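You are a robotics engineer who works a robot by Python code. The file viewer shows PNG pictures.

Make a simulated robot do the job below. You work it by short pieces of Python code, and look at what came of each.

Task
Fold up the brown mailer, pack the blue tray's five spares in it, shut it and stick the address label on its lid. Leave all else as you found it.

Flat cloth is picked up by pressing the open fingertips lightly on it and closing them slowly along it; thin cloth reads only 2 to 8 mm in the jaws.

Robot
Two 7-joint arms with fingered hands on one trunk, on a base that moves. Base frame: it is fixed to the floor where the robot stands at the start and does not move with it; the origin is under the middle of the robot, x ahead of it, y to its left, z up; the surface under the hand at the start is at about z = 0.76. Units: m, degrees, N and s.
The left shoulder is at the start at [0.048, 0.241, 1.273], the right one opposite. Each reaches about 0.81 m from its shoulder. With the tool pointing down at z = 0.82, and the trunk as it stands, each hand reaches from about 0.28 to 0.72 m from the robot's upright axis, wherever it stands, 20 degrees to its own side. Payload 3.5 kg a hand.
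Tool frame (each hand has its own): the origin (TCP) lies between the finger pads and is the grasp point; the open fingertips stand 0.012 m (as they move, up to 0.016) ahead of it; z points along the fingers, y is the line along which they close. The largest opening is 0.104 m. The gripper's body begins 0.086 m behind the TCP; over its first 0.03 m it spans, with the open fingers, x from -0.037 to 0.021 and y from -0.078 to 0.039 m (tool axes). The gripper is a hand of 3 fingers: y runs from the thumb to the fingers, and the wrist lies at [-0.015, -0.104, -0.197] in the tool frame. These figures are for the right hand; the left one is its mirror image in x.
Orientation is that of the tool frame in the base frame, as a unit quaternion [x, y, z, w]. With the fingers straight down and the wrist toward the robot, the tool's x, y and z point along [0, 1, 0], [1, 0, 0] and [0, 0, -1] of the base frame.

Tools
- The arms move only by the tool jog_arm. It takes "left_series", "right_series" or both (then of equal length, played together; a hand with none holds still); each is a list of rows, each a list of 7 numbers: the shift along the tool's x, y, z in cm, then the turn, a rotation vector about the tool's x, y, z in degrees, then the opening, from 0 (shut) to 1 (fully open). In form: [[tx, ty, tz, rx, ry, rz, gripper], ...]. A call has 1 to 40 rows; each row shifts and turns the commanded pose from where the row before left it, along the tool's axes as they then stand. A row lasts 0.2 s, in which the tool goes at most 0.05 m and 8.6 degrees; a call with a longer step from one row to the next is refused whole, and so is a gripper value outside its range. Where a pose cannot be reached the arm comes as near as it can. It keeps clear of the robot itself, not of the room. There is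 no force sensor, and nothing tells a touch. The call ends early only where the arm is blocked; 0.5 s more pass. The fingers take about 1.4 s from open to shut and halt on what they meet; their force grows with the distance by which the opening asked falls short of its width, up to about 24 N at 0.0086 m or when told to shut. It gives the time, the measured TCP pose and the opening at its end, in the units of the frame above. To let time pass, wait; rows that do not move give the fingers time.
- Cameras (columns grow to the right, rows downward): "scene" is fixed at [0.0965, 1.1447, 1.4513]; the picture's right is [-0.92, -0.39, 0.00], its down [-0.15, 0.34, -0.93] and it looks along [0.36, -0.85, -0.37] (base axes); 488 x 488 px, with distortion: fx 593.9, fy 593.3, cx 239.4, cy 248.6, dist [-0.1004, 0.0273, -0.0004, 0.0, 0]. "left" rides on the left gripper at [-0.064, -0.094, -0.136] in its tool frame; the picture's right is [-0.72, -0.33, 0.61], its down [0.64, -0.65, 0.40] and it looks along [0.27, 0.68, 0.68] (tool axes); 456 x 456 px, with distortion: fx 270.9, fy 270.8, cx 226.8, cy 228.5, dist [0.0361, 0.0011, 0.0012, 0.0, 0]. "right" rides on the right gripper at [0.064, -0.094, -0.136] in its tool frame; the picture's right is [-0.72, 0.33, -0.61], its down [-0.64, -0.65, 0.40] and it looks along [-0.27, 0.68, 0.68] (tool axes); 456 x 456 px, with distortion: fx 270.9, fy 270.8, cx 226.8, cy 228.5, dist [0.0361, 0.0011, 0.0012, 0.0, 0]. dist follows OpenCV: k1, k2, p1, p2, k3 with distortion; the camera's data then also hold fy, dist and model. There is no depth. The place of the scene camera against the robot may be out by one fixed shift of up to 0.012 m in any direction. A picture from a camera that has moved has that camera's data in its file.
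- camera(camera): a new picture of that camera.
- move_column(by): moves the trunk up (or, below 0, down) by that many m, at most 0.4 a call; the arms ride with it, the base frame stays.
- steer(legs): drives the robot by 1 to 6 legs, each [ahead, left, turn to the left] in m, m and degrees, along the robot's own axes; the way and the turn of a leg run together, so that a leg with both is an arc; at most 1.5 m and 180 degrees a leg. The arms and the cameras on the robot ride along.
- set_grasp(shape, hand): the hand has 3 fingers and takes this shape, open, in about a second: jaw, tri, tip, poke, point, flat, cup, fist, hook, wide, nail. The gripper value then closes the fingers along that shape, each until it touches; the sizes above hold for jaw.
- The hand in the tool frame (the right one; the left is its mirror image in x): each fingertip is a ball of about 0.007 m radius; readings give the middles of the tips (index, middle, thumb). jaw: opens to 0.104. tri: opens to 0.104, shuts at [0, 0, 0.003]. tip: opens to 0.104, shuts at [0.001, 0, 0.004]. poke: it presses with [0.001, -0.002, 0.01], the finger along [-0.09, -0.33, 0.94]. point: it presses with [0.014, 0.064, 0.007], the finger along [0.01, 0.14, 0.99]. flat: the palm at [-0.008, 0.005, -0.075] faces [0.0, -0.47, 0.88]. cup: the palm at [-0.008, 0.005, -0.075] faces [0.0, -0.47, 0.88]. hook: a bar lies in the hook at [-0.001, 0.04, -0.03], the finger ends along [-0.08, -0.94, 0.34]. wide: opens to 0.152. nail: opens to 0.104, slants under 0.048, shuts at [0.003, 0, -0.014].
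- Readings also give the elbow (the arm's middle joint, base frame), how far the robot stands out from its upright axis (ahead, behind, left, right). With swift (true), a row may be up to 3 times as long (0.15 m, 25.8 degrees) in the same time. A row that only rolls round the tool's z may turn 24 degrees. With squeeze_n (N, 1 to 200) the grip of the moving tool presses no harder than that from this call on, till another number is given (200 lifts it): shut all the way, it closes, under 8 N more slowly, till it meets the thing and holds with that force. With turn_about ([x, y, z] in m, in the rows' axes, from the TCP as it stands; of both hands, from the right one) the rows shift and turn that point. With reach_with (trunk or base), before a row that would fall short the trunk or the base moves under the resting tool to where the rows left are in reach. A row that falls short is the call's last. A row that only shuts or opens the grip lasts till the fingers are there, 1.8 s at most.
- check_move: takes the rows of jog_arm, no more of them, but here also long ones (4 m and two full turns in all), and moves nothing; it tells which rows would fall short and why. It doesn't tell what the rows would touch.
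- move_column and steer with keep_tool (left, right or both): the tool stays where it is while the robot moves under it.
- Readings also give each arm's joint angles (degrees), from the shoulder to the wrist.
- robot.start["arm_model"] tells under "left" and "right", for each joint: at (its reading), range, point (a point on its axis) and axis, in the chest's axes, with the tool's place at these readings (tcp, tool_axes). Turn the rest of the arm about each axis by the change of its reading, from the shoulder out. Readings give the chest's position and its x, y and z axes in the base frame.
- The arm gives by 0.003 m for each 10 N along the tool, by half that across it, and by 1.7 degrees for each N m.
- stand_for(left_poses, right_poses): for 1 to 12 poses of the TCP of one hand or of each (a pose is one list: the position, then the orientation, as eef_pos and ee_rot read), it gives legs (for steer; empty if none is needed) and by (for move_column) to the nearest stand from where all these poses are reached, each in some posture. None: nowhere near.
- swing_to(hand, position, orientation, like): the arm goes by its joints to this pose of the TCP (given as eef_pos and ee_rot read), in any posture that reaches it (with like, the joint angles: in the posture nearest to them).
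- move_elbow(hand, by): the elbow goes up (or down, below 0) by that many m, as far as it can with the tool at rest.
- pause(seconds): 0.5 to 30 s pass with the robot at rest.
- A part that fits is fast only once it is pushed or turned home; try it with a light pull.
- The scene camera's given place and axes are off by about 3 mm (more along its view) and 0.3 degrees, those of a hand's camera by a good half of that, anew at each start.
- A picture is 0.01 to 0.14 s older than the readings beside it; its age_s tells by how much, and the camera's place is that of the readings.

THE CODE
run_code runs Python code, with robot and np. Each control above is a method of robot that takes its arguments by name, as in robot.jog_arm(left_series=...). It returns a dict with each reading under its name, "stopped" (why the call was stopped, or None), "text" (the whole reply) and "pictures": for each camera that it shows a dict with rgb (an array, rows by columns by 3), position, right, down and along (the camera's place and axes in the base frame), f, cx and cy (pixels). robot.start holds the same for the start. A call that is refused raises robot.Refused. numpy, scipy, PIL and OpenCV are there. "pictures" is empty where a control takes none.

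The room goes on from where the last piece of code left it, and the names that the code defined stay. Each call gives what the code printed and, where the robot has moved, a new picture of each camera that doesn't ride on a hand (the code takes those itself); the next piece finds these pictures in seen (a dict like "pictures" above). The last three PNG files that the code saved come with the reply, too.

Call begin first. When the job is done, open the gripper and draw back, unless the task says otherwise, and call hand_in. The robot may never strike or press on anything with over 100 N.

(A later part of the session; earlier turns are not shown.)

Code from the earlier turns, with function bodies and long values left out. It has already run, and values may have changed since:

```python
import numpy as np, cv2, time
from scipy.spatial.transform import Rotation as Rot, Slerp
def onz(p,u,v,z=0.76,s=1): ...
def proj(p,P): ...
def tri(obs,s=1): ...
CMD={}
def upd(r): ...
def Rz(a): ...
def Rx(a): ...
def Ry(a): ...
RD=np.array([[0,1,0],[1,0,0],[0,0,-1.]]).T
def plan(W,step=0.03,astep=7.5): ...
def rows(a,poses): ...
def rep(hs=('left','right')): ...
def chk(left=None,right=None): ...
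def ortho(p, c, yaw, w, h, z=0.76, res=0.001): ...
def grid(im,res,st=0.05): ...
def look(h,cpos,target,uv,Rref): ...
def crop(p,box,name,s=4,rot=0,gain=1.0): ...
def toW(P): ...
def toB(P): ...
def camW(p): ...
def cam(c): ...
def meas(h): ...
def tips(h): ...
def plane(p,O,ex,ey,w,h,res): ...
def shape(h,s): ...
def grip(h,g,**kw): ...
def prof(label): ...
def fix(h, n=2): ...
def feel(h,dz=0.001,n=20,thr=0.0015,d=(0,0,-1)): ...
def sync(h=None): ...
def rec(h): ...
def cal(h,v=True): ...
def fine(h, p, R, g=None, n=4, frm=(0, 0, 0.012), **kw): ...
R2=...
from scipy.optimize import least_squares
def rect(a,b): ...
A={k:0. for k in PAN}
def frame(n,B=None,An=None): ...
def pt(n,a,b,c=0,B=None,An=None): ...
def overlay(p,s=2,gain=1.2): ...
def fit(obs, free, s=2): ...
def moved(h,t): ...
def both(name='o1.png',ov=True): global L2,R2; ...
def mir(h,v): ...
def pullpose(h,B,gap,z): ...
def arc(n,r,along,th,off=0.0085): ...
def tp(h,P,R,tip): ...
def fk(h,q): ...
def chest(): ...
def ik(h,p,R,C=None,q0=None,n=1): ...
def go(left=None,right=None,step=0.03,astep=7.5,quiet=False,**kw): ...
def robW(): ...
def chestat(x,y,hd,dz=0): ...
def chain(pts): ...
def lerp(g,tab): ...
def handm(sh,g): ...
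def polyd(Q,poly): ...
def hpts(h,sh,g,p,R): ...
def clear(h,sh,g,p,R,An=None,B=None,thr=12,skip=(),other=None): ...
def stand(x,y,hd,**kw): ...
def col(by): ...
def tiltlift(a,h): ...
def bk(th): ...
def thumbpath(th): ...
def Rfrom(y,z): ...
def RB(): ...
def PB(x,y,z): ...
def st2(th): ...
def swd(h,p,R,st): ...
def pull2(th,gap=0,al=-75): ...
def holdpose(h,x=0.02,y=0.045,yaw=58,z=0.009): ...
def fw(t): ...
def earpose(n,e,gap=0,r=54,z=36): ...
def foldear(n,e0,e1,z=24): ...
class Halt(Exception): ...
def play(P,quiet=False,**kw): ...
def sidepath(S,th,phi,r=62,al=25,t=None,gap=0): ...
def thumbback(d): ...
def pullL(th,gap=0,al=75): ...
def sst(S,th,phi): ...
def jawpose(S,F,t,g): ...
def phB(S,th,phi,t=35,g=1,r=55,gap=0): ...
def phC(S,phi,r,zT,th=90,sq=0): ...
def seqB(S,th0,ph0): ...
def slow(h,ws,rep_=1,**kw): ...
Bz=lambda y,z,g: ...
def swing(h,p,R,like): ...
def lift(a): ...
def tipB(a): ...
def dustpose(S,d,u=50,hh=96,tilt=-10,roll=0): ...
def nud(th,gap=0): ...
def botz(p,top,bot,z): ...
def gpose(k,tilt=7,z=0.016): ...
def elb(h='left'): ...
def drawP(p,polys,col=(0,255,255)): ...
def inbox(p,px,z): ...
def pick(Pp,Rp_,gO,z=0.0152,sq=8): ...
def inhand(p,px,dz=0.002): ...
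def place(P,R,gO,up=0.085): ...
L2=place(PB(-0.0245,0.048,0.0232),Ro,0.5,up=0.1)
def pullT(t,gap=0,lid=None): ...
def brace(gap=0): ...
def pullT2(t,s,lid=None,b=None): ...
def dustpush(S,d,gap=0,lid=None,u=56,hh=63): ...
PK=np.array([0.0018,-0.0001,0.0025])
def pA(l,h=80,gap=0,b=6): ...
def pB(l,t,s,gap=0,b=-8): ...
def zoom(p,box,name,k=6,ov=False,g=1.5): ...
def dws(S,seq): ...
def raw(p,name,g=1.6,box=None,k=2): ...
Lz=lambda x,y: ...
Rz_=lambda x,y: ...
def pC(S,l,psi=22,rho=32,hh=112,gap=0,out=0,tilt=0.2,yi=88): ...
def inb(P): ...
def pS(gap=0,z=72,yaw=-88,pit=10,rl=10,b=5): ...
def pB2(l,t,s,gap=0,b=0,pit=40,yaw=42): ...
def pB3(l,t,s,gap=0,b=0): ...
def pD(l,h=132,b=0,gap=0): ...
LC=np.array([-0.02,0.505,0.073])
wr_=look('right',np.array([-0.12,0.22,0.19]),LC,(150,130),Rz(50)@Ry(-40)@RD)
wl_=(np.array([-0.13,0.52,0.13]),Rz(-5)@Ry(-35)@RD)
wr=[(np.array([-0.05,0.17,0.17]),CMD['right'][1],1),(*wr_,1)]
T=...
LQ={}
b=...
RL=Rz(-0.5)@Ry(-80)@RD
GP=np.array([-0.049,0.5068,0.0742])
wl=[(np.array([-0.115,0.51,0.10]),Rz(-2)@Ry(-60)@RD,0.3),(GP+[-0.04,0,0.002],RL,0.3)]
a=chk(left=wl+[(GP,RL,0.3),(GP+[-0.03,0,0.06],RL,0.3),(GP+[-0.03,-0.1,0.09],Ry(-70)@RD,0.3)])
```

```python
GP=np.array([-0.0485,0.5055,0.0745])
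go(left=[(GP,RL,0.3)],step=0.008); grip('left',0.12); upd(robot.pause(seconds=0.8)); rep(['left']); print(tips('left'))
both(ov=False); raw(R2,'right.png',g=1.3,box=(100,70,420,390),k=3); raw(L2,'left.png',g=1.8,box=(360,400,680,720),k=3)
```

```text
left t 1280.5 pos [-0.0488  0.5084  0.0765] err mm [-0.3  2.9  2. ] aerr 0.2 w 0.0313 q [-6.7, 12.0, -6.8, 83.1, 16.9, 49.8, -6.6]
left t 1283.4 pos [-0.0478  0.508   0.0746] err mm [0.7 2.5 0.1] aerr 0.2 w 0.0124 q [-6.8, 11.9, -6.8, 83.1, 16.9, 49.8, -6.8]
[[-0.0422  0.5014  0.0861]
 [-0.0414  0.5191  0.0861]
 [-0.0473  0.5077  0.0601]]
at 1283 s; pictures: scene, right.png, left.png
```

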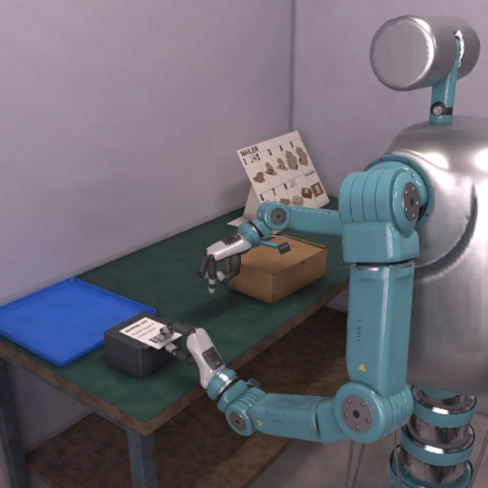

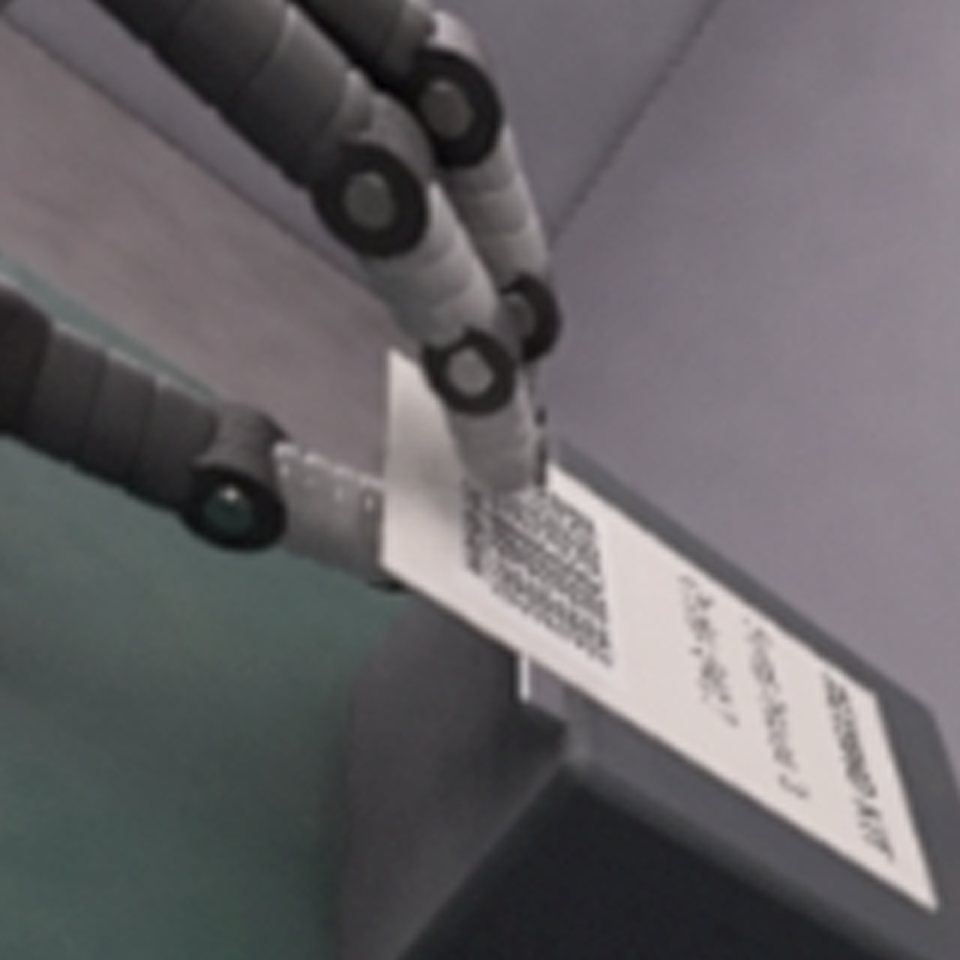

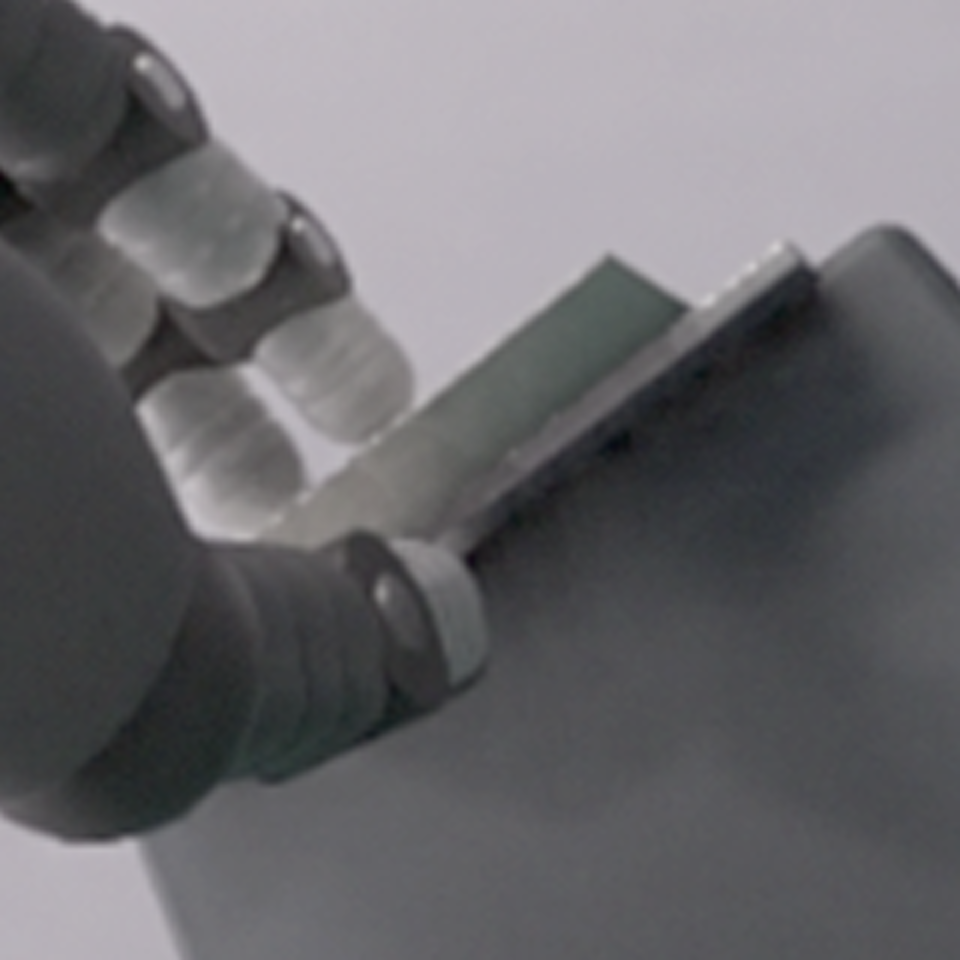

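```python
RL=Rz(-0.5)@Ry(-86)@RD
GP=np.array([-0.0485,0.5055,0.0748])
a=chk(left=[(GP,RL,0.12),(GP+[-0.03,0,0.06],RL,0.12)])
go(left=[(GP,RL,0.12)],astep=2); upd(robot.pause(seconds=0.5)); print(tips('left'))
grip('left',0,squeeze_n=12); upd(robot.pause(seconds=0.8)); rep(['left']); print(tips('left'))
both(ov=False); raw(R2,'right.png',g=1.3,box=(100,70,420,390),k=3); raw(L2,'left.png',g=1.8,box=(360,400,680,720),k=3)
```

```text
every row is in reach
left fingertips at the last pose, as now bent (base frame): [[0.604, 0.245, 0.908], [0.608, 0.262, 0.908], [0.603, 0.252, 0.881]]
left t 1284.2 pos [-0.0476  0.5074  0.0755] err mm [0.9 1.9 0.7] aerr 0.2 w 0.0124 q [-3.1, 11.3, -7.9, 74.9, 15.6, 60.3, -5.1]
[[-0.0431  0.5009  0.0874]
 [-0.0424  0.5186  0.0875]
 [-0.0454  0.507   0.061 ]]
left t 1286.7 pos [-0.0476  0.5071  0.0758] err mm [0.9 1.6 1. ] aerr 0.3 w 0.0 q [-3.1, 11.3, -7.9, 75.0, 15.6, 60.1, -5.1]
[[-0.0432  0.5014  0.0792]
 [-0.0433  0.5196  0.0806]
 [-0.0453  0.5069  0.0694]]
at 1287 s; pictures: scene, right.png, left.png
```

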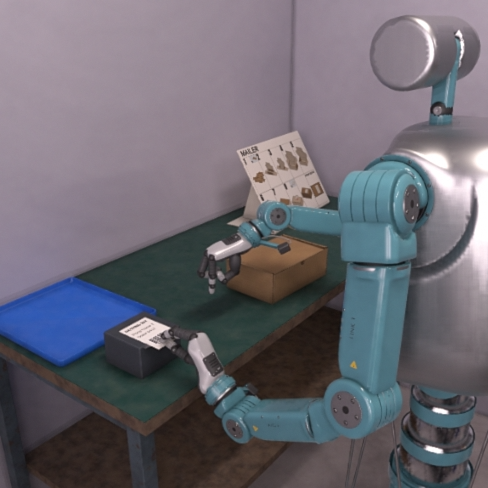

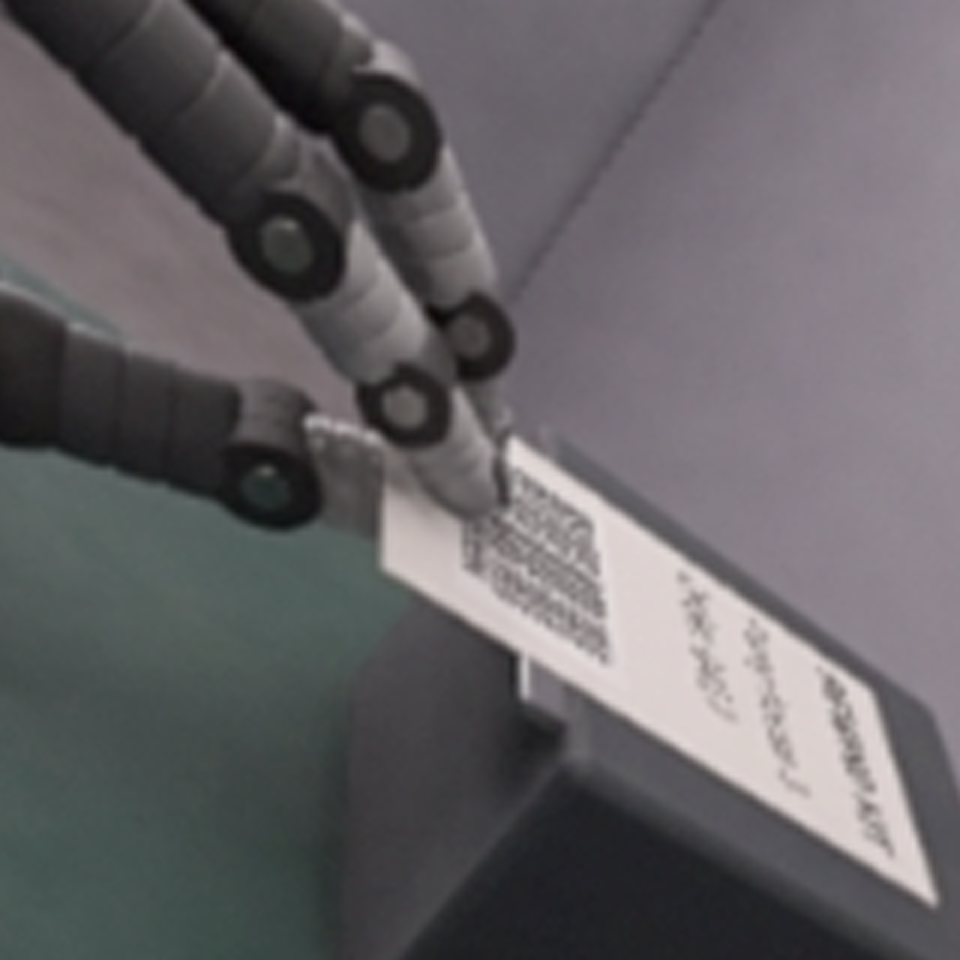

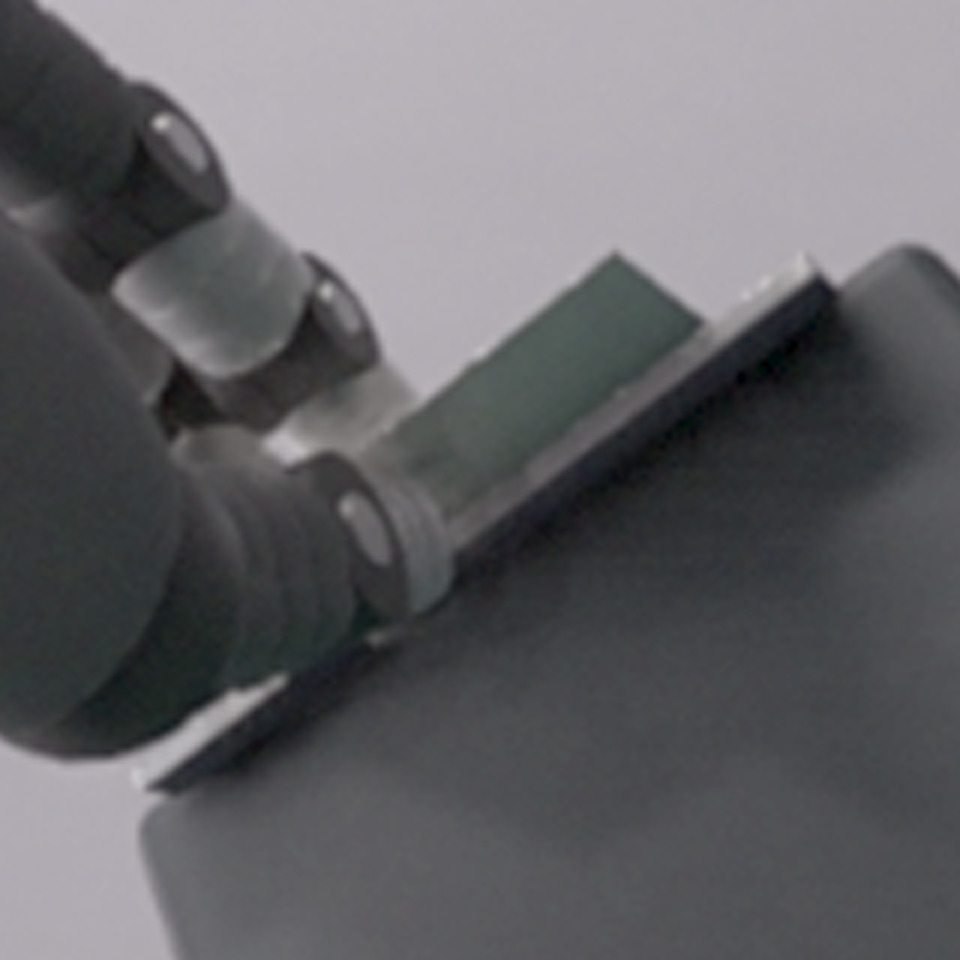

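```python
go(left=[(GP+[-0.006,0,0.002],RL,0),(GP+[-0.014,0,0.008],RL,0)],step=0.002); upd(robot.pause(seconds=0.5)); rep(['left']); print(tips('left'))
both(ov=False); raw(R2,'right.png',g=1.3,box=(100,70,460,490),k=2); raw(L2,'left.png',g=1.8,box=(360,400,912,912),k=2)
```

```text
left t 1288.8 pos [-0.0619  0.508   0.0839] err mm [0.6 2.5 1.1] aerr 0.2 w 0.0 q [-6.5, 11.6, -7.3, 79.8, 15.8, 58.7, -5.7]
left t 1289.3 pos [-0.0621  0.5081  0.0838] err mm [0.4 2.6 1. ] aerr 0.2 w 0.0 q [-6.5, 11.7, -7.3, 79.7, 15.8, 58.8, -5.7]
[[-0.0578  0.5026  0.0879]
 [-0.0575  0.5192  0.0889]
 [-0.0597  0.5079  0.0774]]
at 1289 s; pictures: scene, right.png, left.png
```

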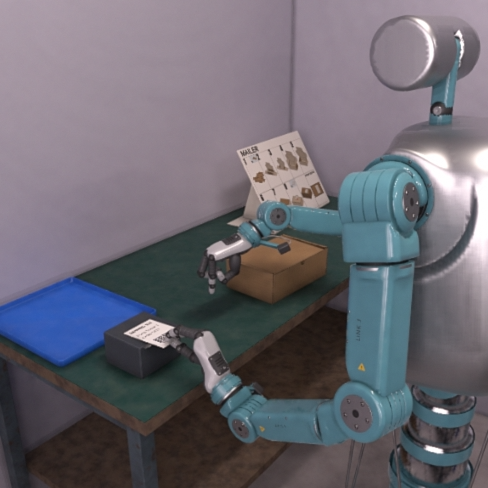

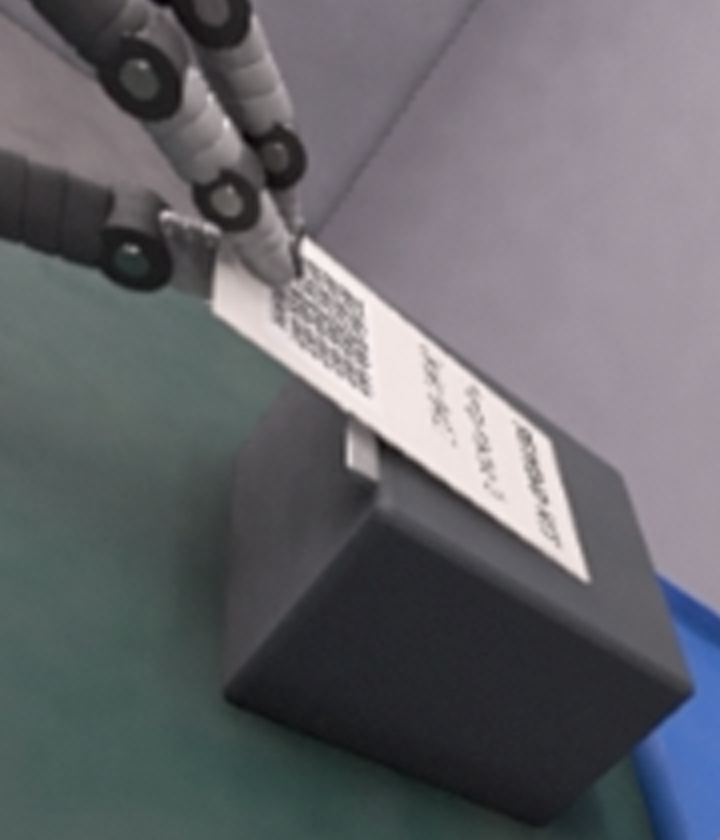

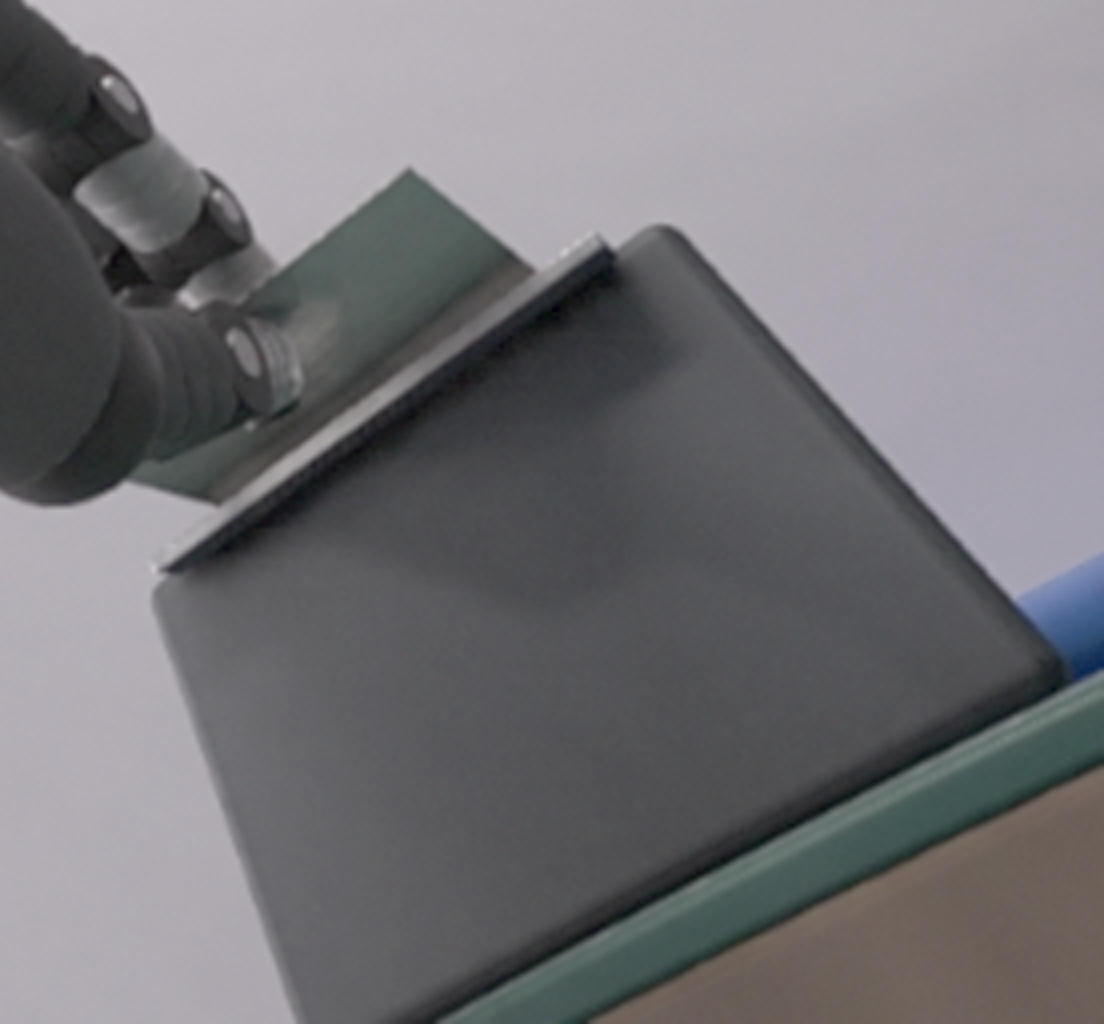

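```python
go(left=[(GP+[-0.025,0,0.03],RL,0),(GP+[-0.03,0,0.07],RL,0)],step=0.006); upd(robot.pause(seconds=0.5)); rep(['left']); print(tips('left'))
both(ov=False)
```

```text
left t 1292.1 pos [-0.0784  0.5072  0.146 ] err mm [0.1 1.7 1.2] aerr 0.3 w 0.0 q [-14.5, 12.5, -4.3, 99.4, 17.5, 46.9, -8.4]
left t 1292.6 pos [-0.0785  0.5069  0.1461] err mm [0.  1.4 1.3] aerr 0.3 w 0.0 q [-14.4, 12.5, -4.3, 99.4, 17.4, 47.0, -8.4]
[[-0.0742  0.5013  0.1502]
 [-0.0747  0.5172  0.1491]
 [-0.0761  0.5066  0.1397]]
at 1293 s; pictures: scene, left.png, right.png
```

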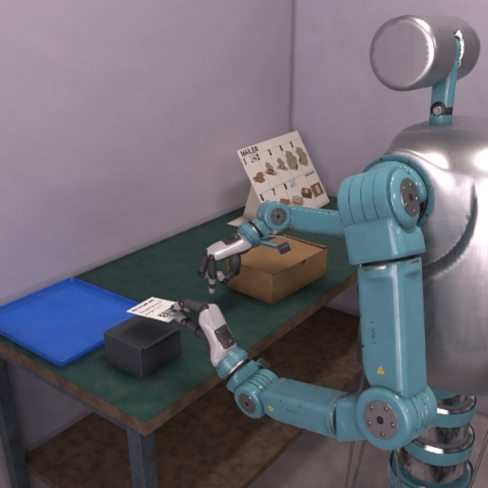

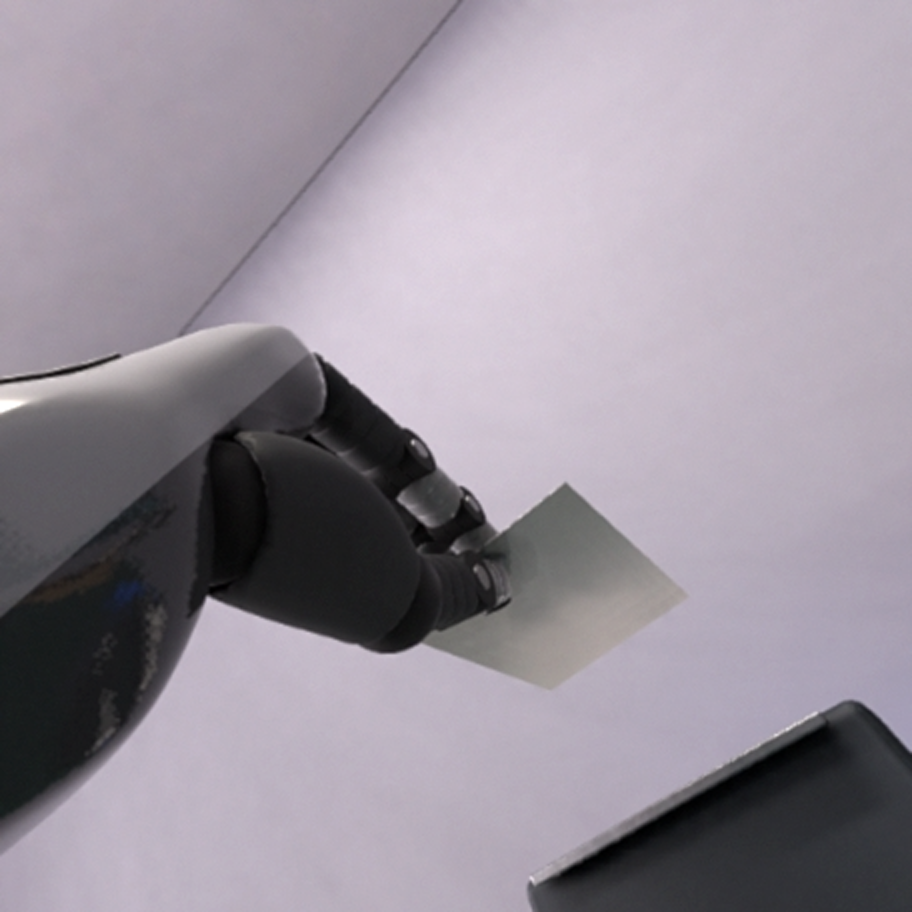

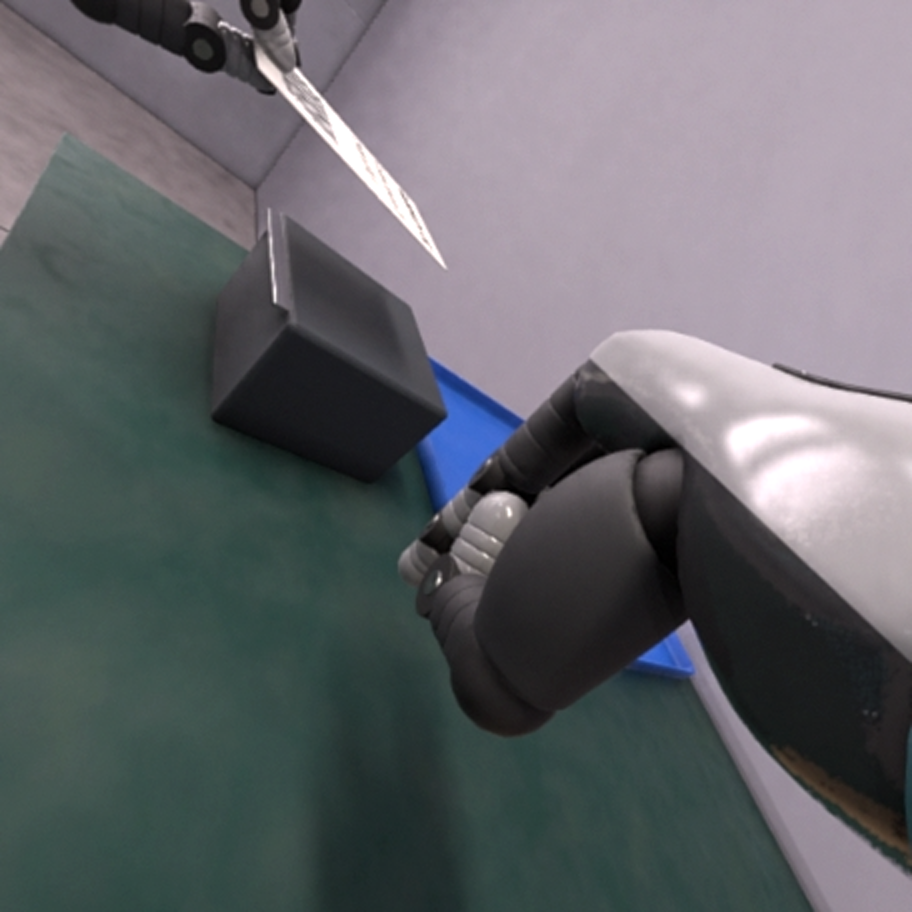

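```python
LCN={'nR':(-57.3,-38.4),'fR':(57.3,-38.4),'fL':(57.3,38.4),'nL':(-57.3,38.4)}
def fitlab(obs,p0,R0):
    def mk(x): return p0+x[:3]/1000,R0@Rot.from_rotvec(x[3:],degrees=True).as_matrix()
    def res(x):
        p,R=mk(x); return np.concatenate([(proj(o[0],p+R@np.array([*LCN[o[3]],0])/1000)[0]+.5)*2-.5-np.array(o[1:3]) for o in obs])
    r=least_squares(res,np.zeros(6)); print('res',np.round(r.fun,1)); return mk(r.x)
pl,Rl=meas('left')[:2]
lp,lR=fitlab([(L2,566,483,'nR'),(L2,687,595,'fR'),(L2,551,690,'fL'),(R2,257,65,'nR'),(R2,446,269,'fR'),(R2,416,207,'fL')],pl+[0.05,0,-0.01],np.eye(3))
print(lp,Rot.from_matrix(lR).as_euler('xyz',degrees=True))
HP=Rl.T@(lp-pl); HR=Rl.T@lR; print(HP,np.round(HR,3))
# lid plane
LIDZ=lambda x:0.0845-(0.0775-x)/0.15*0.006
def plab(tilt,cx=0.0,cy=-0.018,dz=0):
    # pose of the hand with label's far edge at its final place, dz above the lid
    o,Rb=frame('base'); far=o+Rb@np.array([cx+0.0573,cy,0]); far[2]=LIDZ(cx+0.0573)+dz
    R=RB()@Ry(tilt); c=far-R@np.array([0.0573,0,0]); Rh=R@HR.T
    return c-Rh@HP,Rh
A.update(lid=94.5,tuck=88)
for tilt in (14,18,22,26):
    p,R=plab(tilt); print(tilt,np.round(p,3),np.round(R[:,2],2),clear('left','jaw',0,p,R,thr=20),'|',clear('left','jaw',0.12,p,R,thr=20))
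```

```text
res [-2.6 -0.3  0.6 -1.6 -0.7 -0.7  0.1  2.3  1.3  3.2 -3.2 -1.6]
[-0.028   0.5068  0.1384] [-1.1611  6.2164  1.4762]
[ 0.0004 -0.004   0.0509] [[ 0.034  0.999  0.023]
 [-0.034 -0.021  0.999]
 [ 0.999 -0.035  0.033]]
14 [-0.032 -0.005  0.112] [ 0.97 -0.12 -0.21] thumb/front:5 thumb/lid:12 thumb/tuck:12 | thumb/front:1 thumb/lid:6 thumb/tuck:6
18 [-0.03  -0.005  0.119] [ 0.95 -0.12 -0.28] thumb/front:15 | thumb/front:10 thumb/lid:15 thumb/tuck:15
22 [-0.027 -0.005  0.126] [ 0.93 -0.12 -0.34]  | thumb/front:19
26 [-0.024 -0.005  0.133] [ 0.91 -0.11 -0.41]  |
at 1293 s; pictures: none, as the robot has not moved
```

```python
def pE(x,y,gap=0,yaw=58,pit=18):
    o,Rb=frame('base'); P=o+Rb@np.array([x,y,0]); P[2]=LIDZ(x)+0.0075+gap/1000
    return tp('right',P,Rz(yaw)@Ry(-pit)@RD,PK)
pL=plab(17); pR=pE(0.049,-0.018,gap=2)
for st in [(-0.49,-0.08,0),(-0.49,-0.14,0),(-0.47,-0.12,0),(-0.5,-0.16,10),(-0.5,-0.2,12)]:
    q,e,pts=ik('left',*pL,C=chestat(*st),q0=[-14,12,-4,99,17,47,-8]); q2,e2,_=ik('right',*pR,C=chestat(*st),q0=[47,12,-50,85,50,-46,-17])
    q3,e3,_=ik('left',pL[0]+[-0.06,0,0.03],pL[1],C=chestat(*st),q0=q)
    print(st,round(float(swd('left',*pL,st)),3),np.round(q),round(e,1),np.round(q3),round(e3,1),'|',round(float(swd('right',*pR,st)),3),np.round(q2),round(e2,1))
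# clearance of right hand to the tilted label
Rl_=pL[1]@HR; cl=pL[0]+pL[1]@HP
for k,(X,r) in hpts('right','poke',0,*pR).items():
    print(k,round(float((polyd((X-cl*1000)@Rl_,list(LCN.values()))-r).min()),1),end='; ')
print(clear('right','poke',0,*pR,other=('jaw',0,*pL)))
```

```text
(-0.49, -0.08, 0) 0.426 [-12.  -4. -19.  98.   8.  33. -21.] 0.0 [-24.  -3. -22. 111.   7.  32. -23.] 0.0 | 0.481 [ 49.  10. -50.  80.  49. -47. -15.] 0.0
(-0.49, -0.14, 0) 0.412 [-13.   3. -15. 101.  12.  32. -16.] 0.0 [-25.   4. -16. 115.  11.  31. -17.] 0.0 | 0.504 [ 51.   1. -52.  72.  44. -45. -12.] 0.0
(-0.47, -0.12, 0) 0.408 [-16.   1. -17. 103.  10.  34. -18.] 0.0 [-28.   3. -19. 115.   9.  34. -20.] 0.0 | 0.479 [ 47.   5. -51.  81.  42. -48. -10.] 0.0
(-0.5, -0.16, 10) 0.436 [ -3.   5. -22.  94.  10.  30. -11.] 0.0 [-15.   7. -22. 110.   9.  27. -13.] 0.0 | 0.482 [ 47.   9. -46.  80.  38. -48.  -5.] 0.0
(-0.5, -0.2, 12) 0.438 [ -1.  10. -22.  94.  11.  30.  -7.] 0.0 [-13.  13. -20. 110.  11.  26.  -8.] 0.0 | 0.494 [ 48.   5. -46.  76.  34. -47.  -3.] 0.0
index -0.6; middle 31.8; thumb 9.7; palm 75.9; wrist 96.2; cam 83.3; index/lid:2
at 1293 s; pictures: none, as the robot has not moved
```

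```python
go(left=[(GP+[-0.03,0,0.095],Rz(-2)@Ry(-80)@RD,0)],right=[(np.array([0.0,0.27,0.18]),Rz(58)@Ry(-18)@RD,1),(np.array([-0.01,0.22,0.18]),Rz(58)@Ry(-18)@RD,1)],step=0.015)
stand(-0.50,-0.14,0)
upd(robot.pause(seconds=0.5)); rep()
both()
```

```text
left t 1295.2 pos [-0.0785  0.5082  0.1699] err mm [0.  2.7 0.1] aerr 0.1 w 0.0 q [-18.4, 13.9, -1.8, 111.0, 19.7, 33.4, -8.9]
right t 1295.2 pos [-0.0097  0.2202  0.1804] err mm [0.3 0.2 0.4] aerr 0.1 w 0.0001 q [48.9, 26.3, -43.6, 104.9, 56.4, -59.5, -7.5]
stand (array([-0.5047, -0.1437]), -0.6999999999999993) None []
left t 1298.3 pos [-0.0505  0.1162  0.1699] err mm [ 0.9 -1.5  1.1] aerr 0.3 w 0.0 q [-18.5, 13.9, -1.8, 111.1, 19.7, 33.4, -8.9]
right t 1298.3 pos [ 0.0153 -0.1719  0.1808] err mm [-0.1 -2.   1.7] aerr 0.1 w 0.0001 q [49.0, 26.2, -43.7, 104.8, 56.4, -59.6, -7.5]
at 1298 s; pictures: scene, left.png, right.png
```

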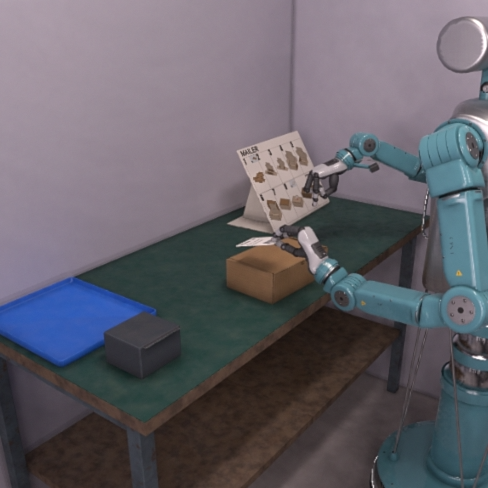

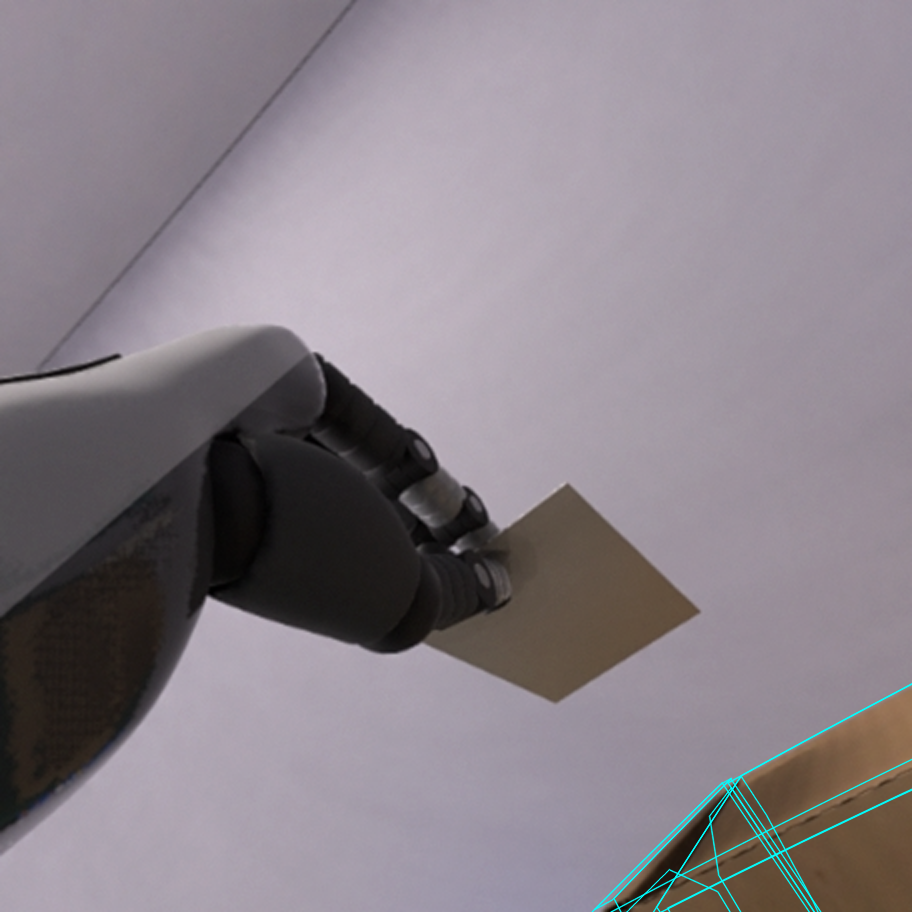

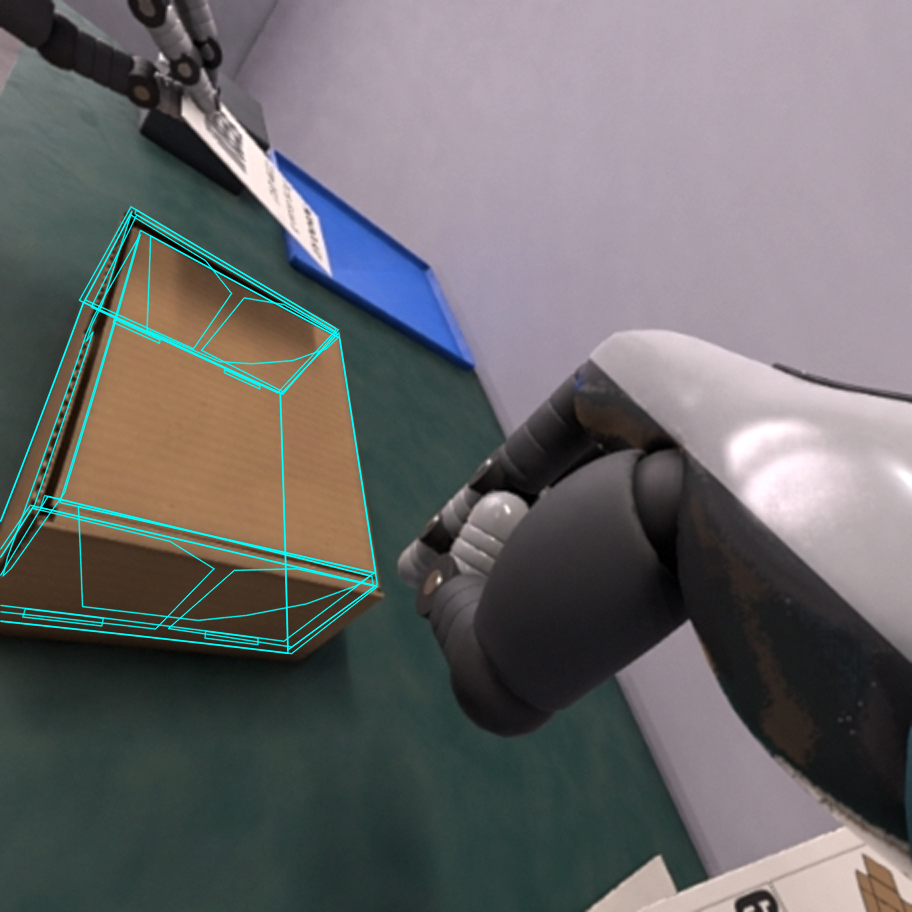

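```python
fit([(R2,384,596,'back',82,-122,0),(R2,339,331,'back',82,120,0),(R2,131,208,'front',82,-121,0),(R2,297,660,'base',77,-122,0),(R2,27,517,'front',82,122,0)],['x','y','yaw'])
def relab(obs):
    global HP,HR,lp,lR
    pl,Rl=meas('left')[:2]
    lp,lR=fitlab(obs,pl+Rl@HP,Rl@HR); HP=Rl.T@(lp-pl); HR=Rl.T@lR
    print('label',inb(lp),np.round(Rot.from_matrix(RB().T@lR).as_euler('xyz',degrees=True),1),'corners',{k:inb(lp+lR@np.array([*v,0])/1000).tolist() for k,v in LCN.items()})
relab([(L2,568,483,'nR'),(L2,701,612,'fR'),(L2,556,703,'fL'),(R2,181,111,'nR'),(R2,331,275,'fR'),(R2,320,217,'fL')])
TILT=19
print(clear('left','jaw',0.12,*plab(TILT),thr=20))
wl=[(*plab(TILT,dz=0.04),0),(*plab(TILT,dz=0.01),0)]
a=chk(left=wl+[(plab(TILT)[0]+[-0.05,0,0.01],plab(TILT)[1],0)]); wr=[(pE(0.049,-0.018,gap=45)[0]+[0.005,-0.07,0],pE(0,0)[1],1)]; b=chk(right=wr+[(*pE(0.049,-0.018,gap=0),1)])
if 'every row' in a['text'] and 'every row' in b['text']:
    go(left=wl,right=wr,step=0.012)
both(ov=False)
```

```text
{'x': 0.0168, 'y': 0.0059, 'yaw': -4.809} res [-4.9 -1.  -1.1  0.2  0.9  0.8 -6.5  0.6  3.9  2.2]
res [-2.8 -0.7 -0.2 -1.2 -1.4 -1.  -0.2  4.1 -0.1  3.1 -2.7  0.6]
label [-29.2 106.7 154.4] [ 1.4 16.   4.4] corners {'nR': [-81.5, 64.2, 169.2], 'fR': [28.4, 72.6, 137.7], 'fL': [23.0, 149.2, 139.5], 'nL': [-86.8, 140.7, 171.1]}
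thumb/front:8 thumb/lid:13 thumb/tuck:13
every row is in reach
left fingertips at the last pose, as now bent (base frame): [[0.48, -0.255, 0.893], [0.486, -0.239, 0.894], [0.479, -0.249, 0.884]]
every row is in reach
right fingertips at the last pose, as now bent (base frame): [[0.613, -0.291, 0.851], [0.607, -0.312, 0.898], [0.599, -0.3, 0.892]]
left t 1302.2 pos [-0.0291 -0.0062  0.1313] err mm [-1.4  0.9  2. ] aerr 0.2 w 0.0 q [-11.1, 2.2, -13.9, 101.2, 13.6, 32.6, -15.8]
right t 1302.2 pos [ 0.0719 -0.0895  0.1395] err mm [ 1.6 -1.8  1.2] aerr 0.0 w 0.0001 q [55.0, 9.7, -49.1, 79.2, 53.7, -51.6, -15.3]
at 1302 s; pictures: scene, left.png, right.png
```

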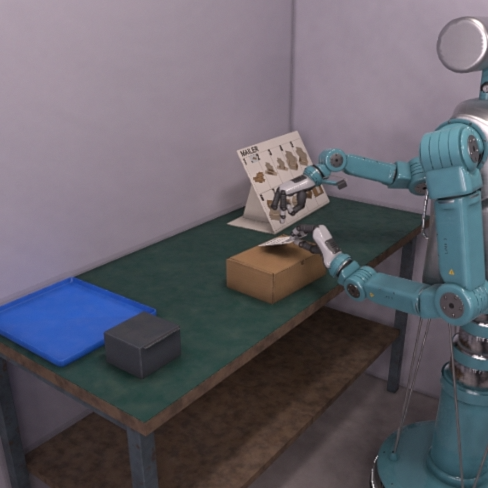

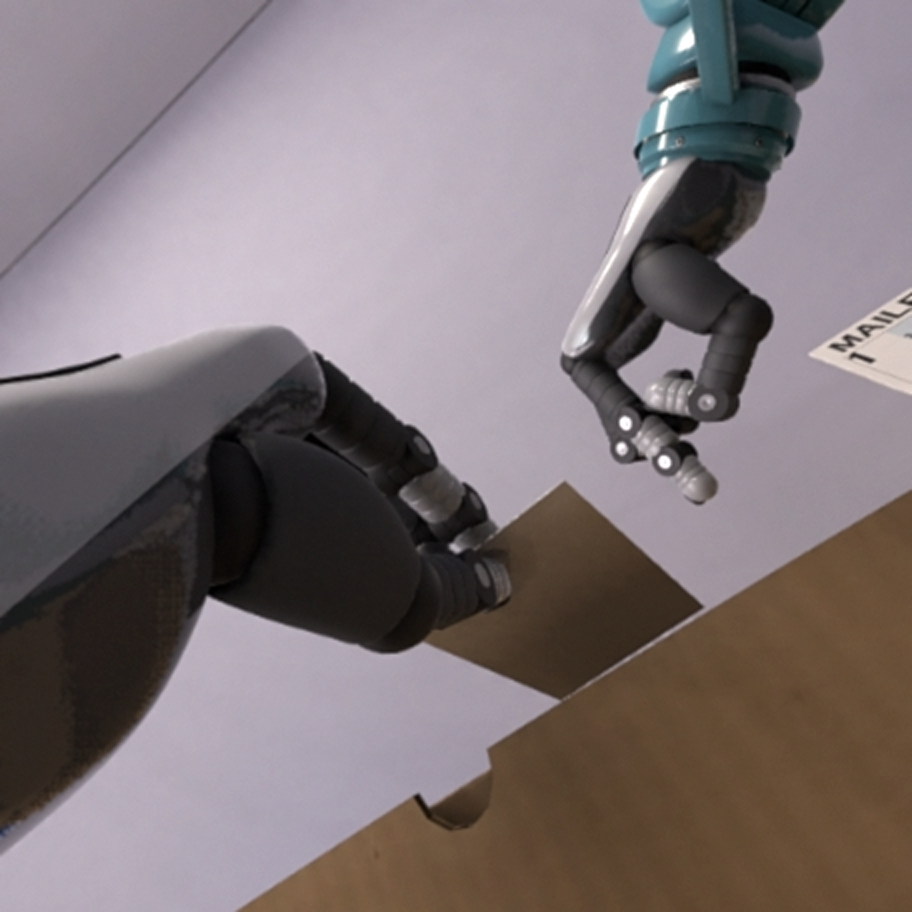

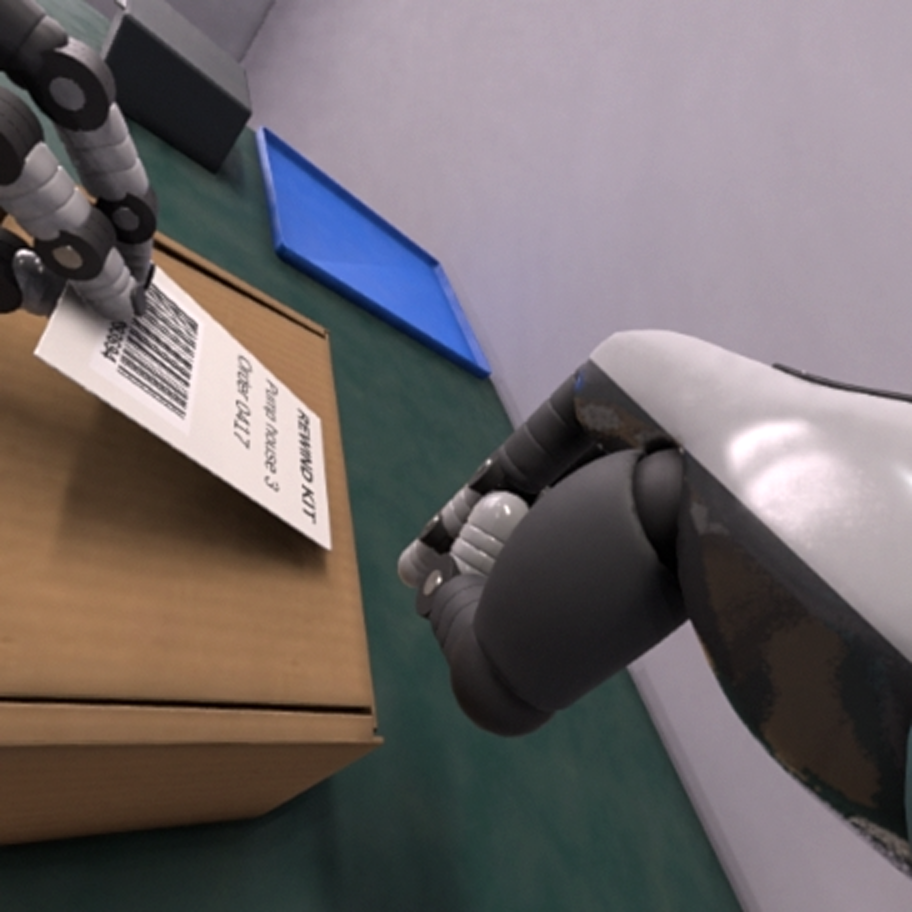

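```python
relab([(L2,565,482,'nR'),(L2,703,607,'fR'),(L2,561,700,'fL'),(R2,35,353,'nR'),(R2,331,549,'fR'),(R2,320,419,'fL')])
for u,v in [(371,708),(325,337),(384,741),(0,697)]: print(inb(onz(R2,u,v,0.0845,2)))
for a,b in [((416,796),None)]: pass
print('notch',inb(onz(L2,416,796,0.082,2)) if False else '')
```

```text
res [-2.4  0.  -0.7 -0.7 -1.3 -0.4  0.2  1.8 -0.   2.  -1.1  0.1]
label [  5.6 -18.8 111.1] [-1.  19.4 -1. ] corners {'nR': [-48.9, -56.3, 130.8], 'fR': [59.2, -58.2, 92.7], 'fL': [60.1, 18.6, 91.4], 'nL': [-48.0, 20.5, 129.5]}
[  77.9 -112.9   83.5]
[ 76.5 108.3  83.5]
[  81.9 -123.6   83.5]
[ -27.4 -114.6   83.5]
notch
at 1302 s; pictures: none, as the robot has not moved
```

```python
pl,Rl=CMD['left'][:2]
Rl2=RB()@Rx(0.8)@Rz(0.8)@RB().T@Rl
pl2=pl+RB()@np.array([-0.0005,0,-0.0085])
go(left=[(pl2,Rl2,0)],right=[(*pE(0.051,-0.019,gap=25),1)],step=0.004)
go(right=[(*pE(0.051,-0.019,gap=9),1)],step=0.004)
upd(robot.pause(seconds=0.5)); rep(); print(inb(tips('right')[0]))
both(ov=False)
```

```text
left t 1306.0 pos [-0.026  -0.0086  0.1229] err mm [ 2.2 -1.5  2.1] aerr 0.3 w 0.0 q [-10.5, 1.6, -14.0, 98.7, 13.0, 34.9, -16.4]
right t 1306.0 pos [ 0.0681 -0.0188  0.1211] err mm [0.9 0.  2.8] aerr 0.1 w 0.0001 q [56.0, -1.3, -52.2, 68.0, 47.5, -46.7, -13.6]
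right t 1307.2 pos [ 0.0694 -0.021   0.1038] err mm [ 2.3 -2.2  1.5] aerr 0.0 w 0.0001 q [55.1, -1.5, -52.4, 65.7, 48.4, -44.4, -15.8]
left t 1307.7 pos [-0.0262 -0.0088  0.1226] err mm [ 1.9 -1.7  1.8] aerr 0.3 w 0.0 q [-10.5, 1.6, -14.0, 98.7, 13.0, 34.9, -16.4]
right t 1307.7 pos [ 0.0694 -0.021   0.1038] err mm [ 2.2 -2.2  1.5] aerr 0.0 w 0.0001 q [55.1, -1.5, -52.4, 65.7, 48.4, -44.5, -15.8]
[ 53.5 -21.7  99.7]
at 1308 s; pictures: scene, left.png, right.png
```

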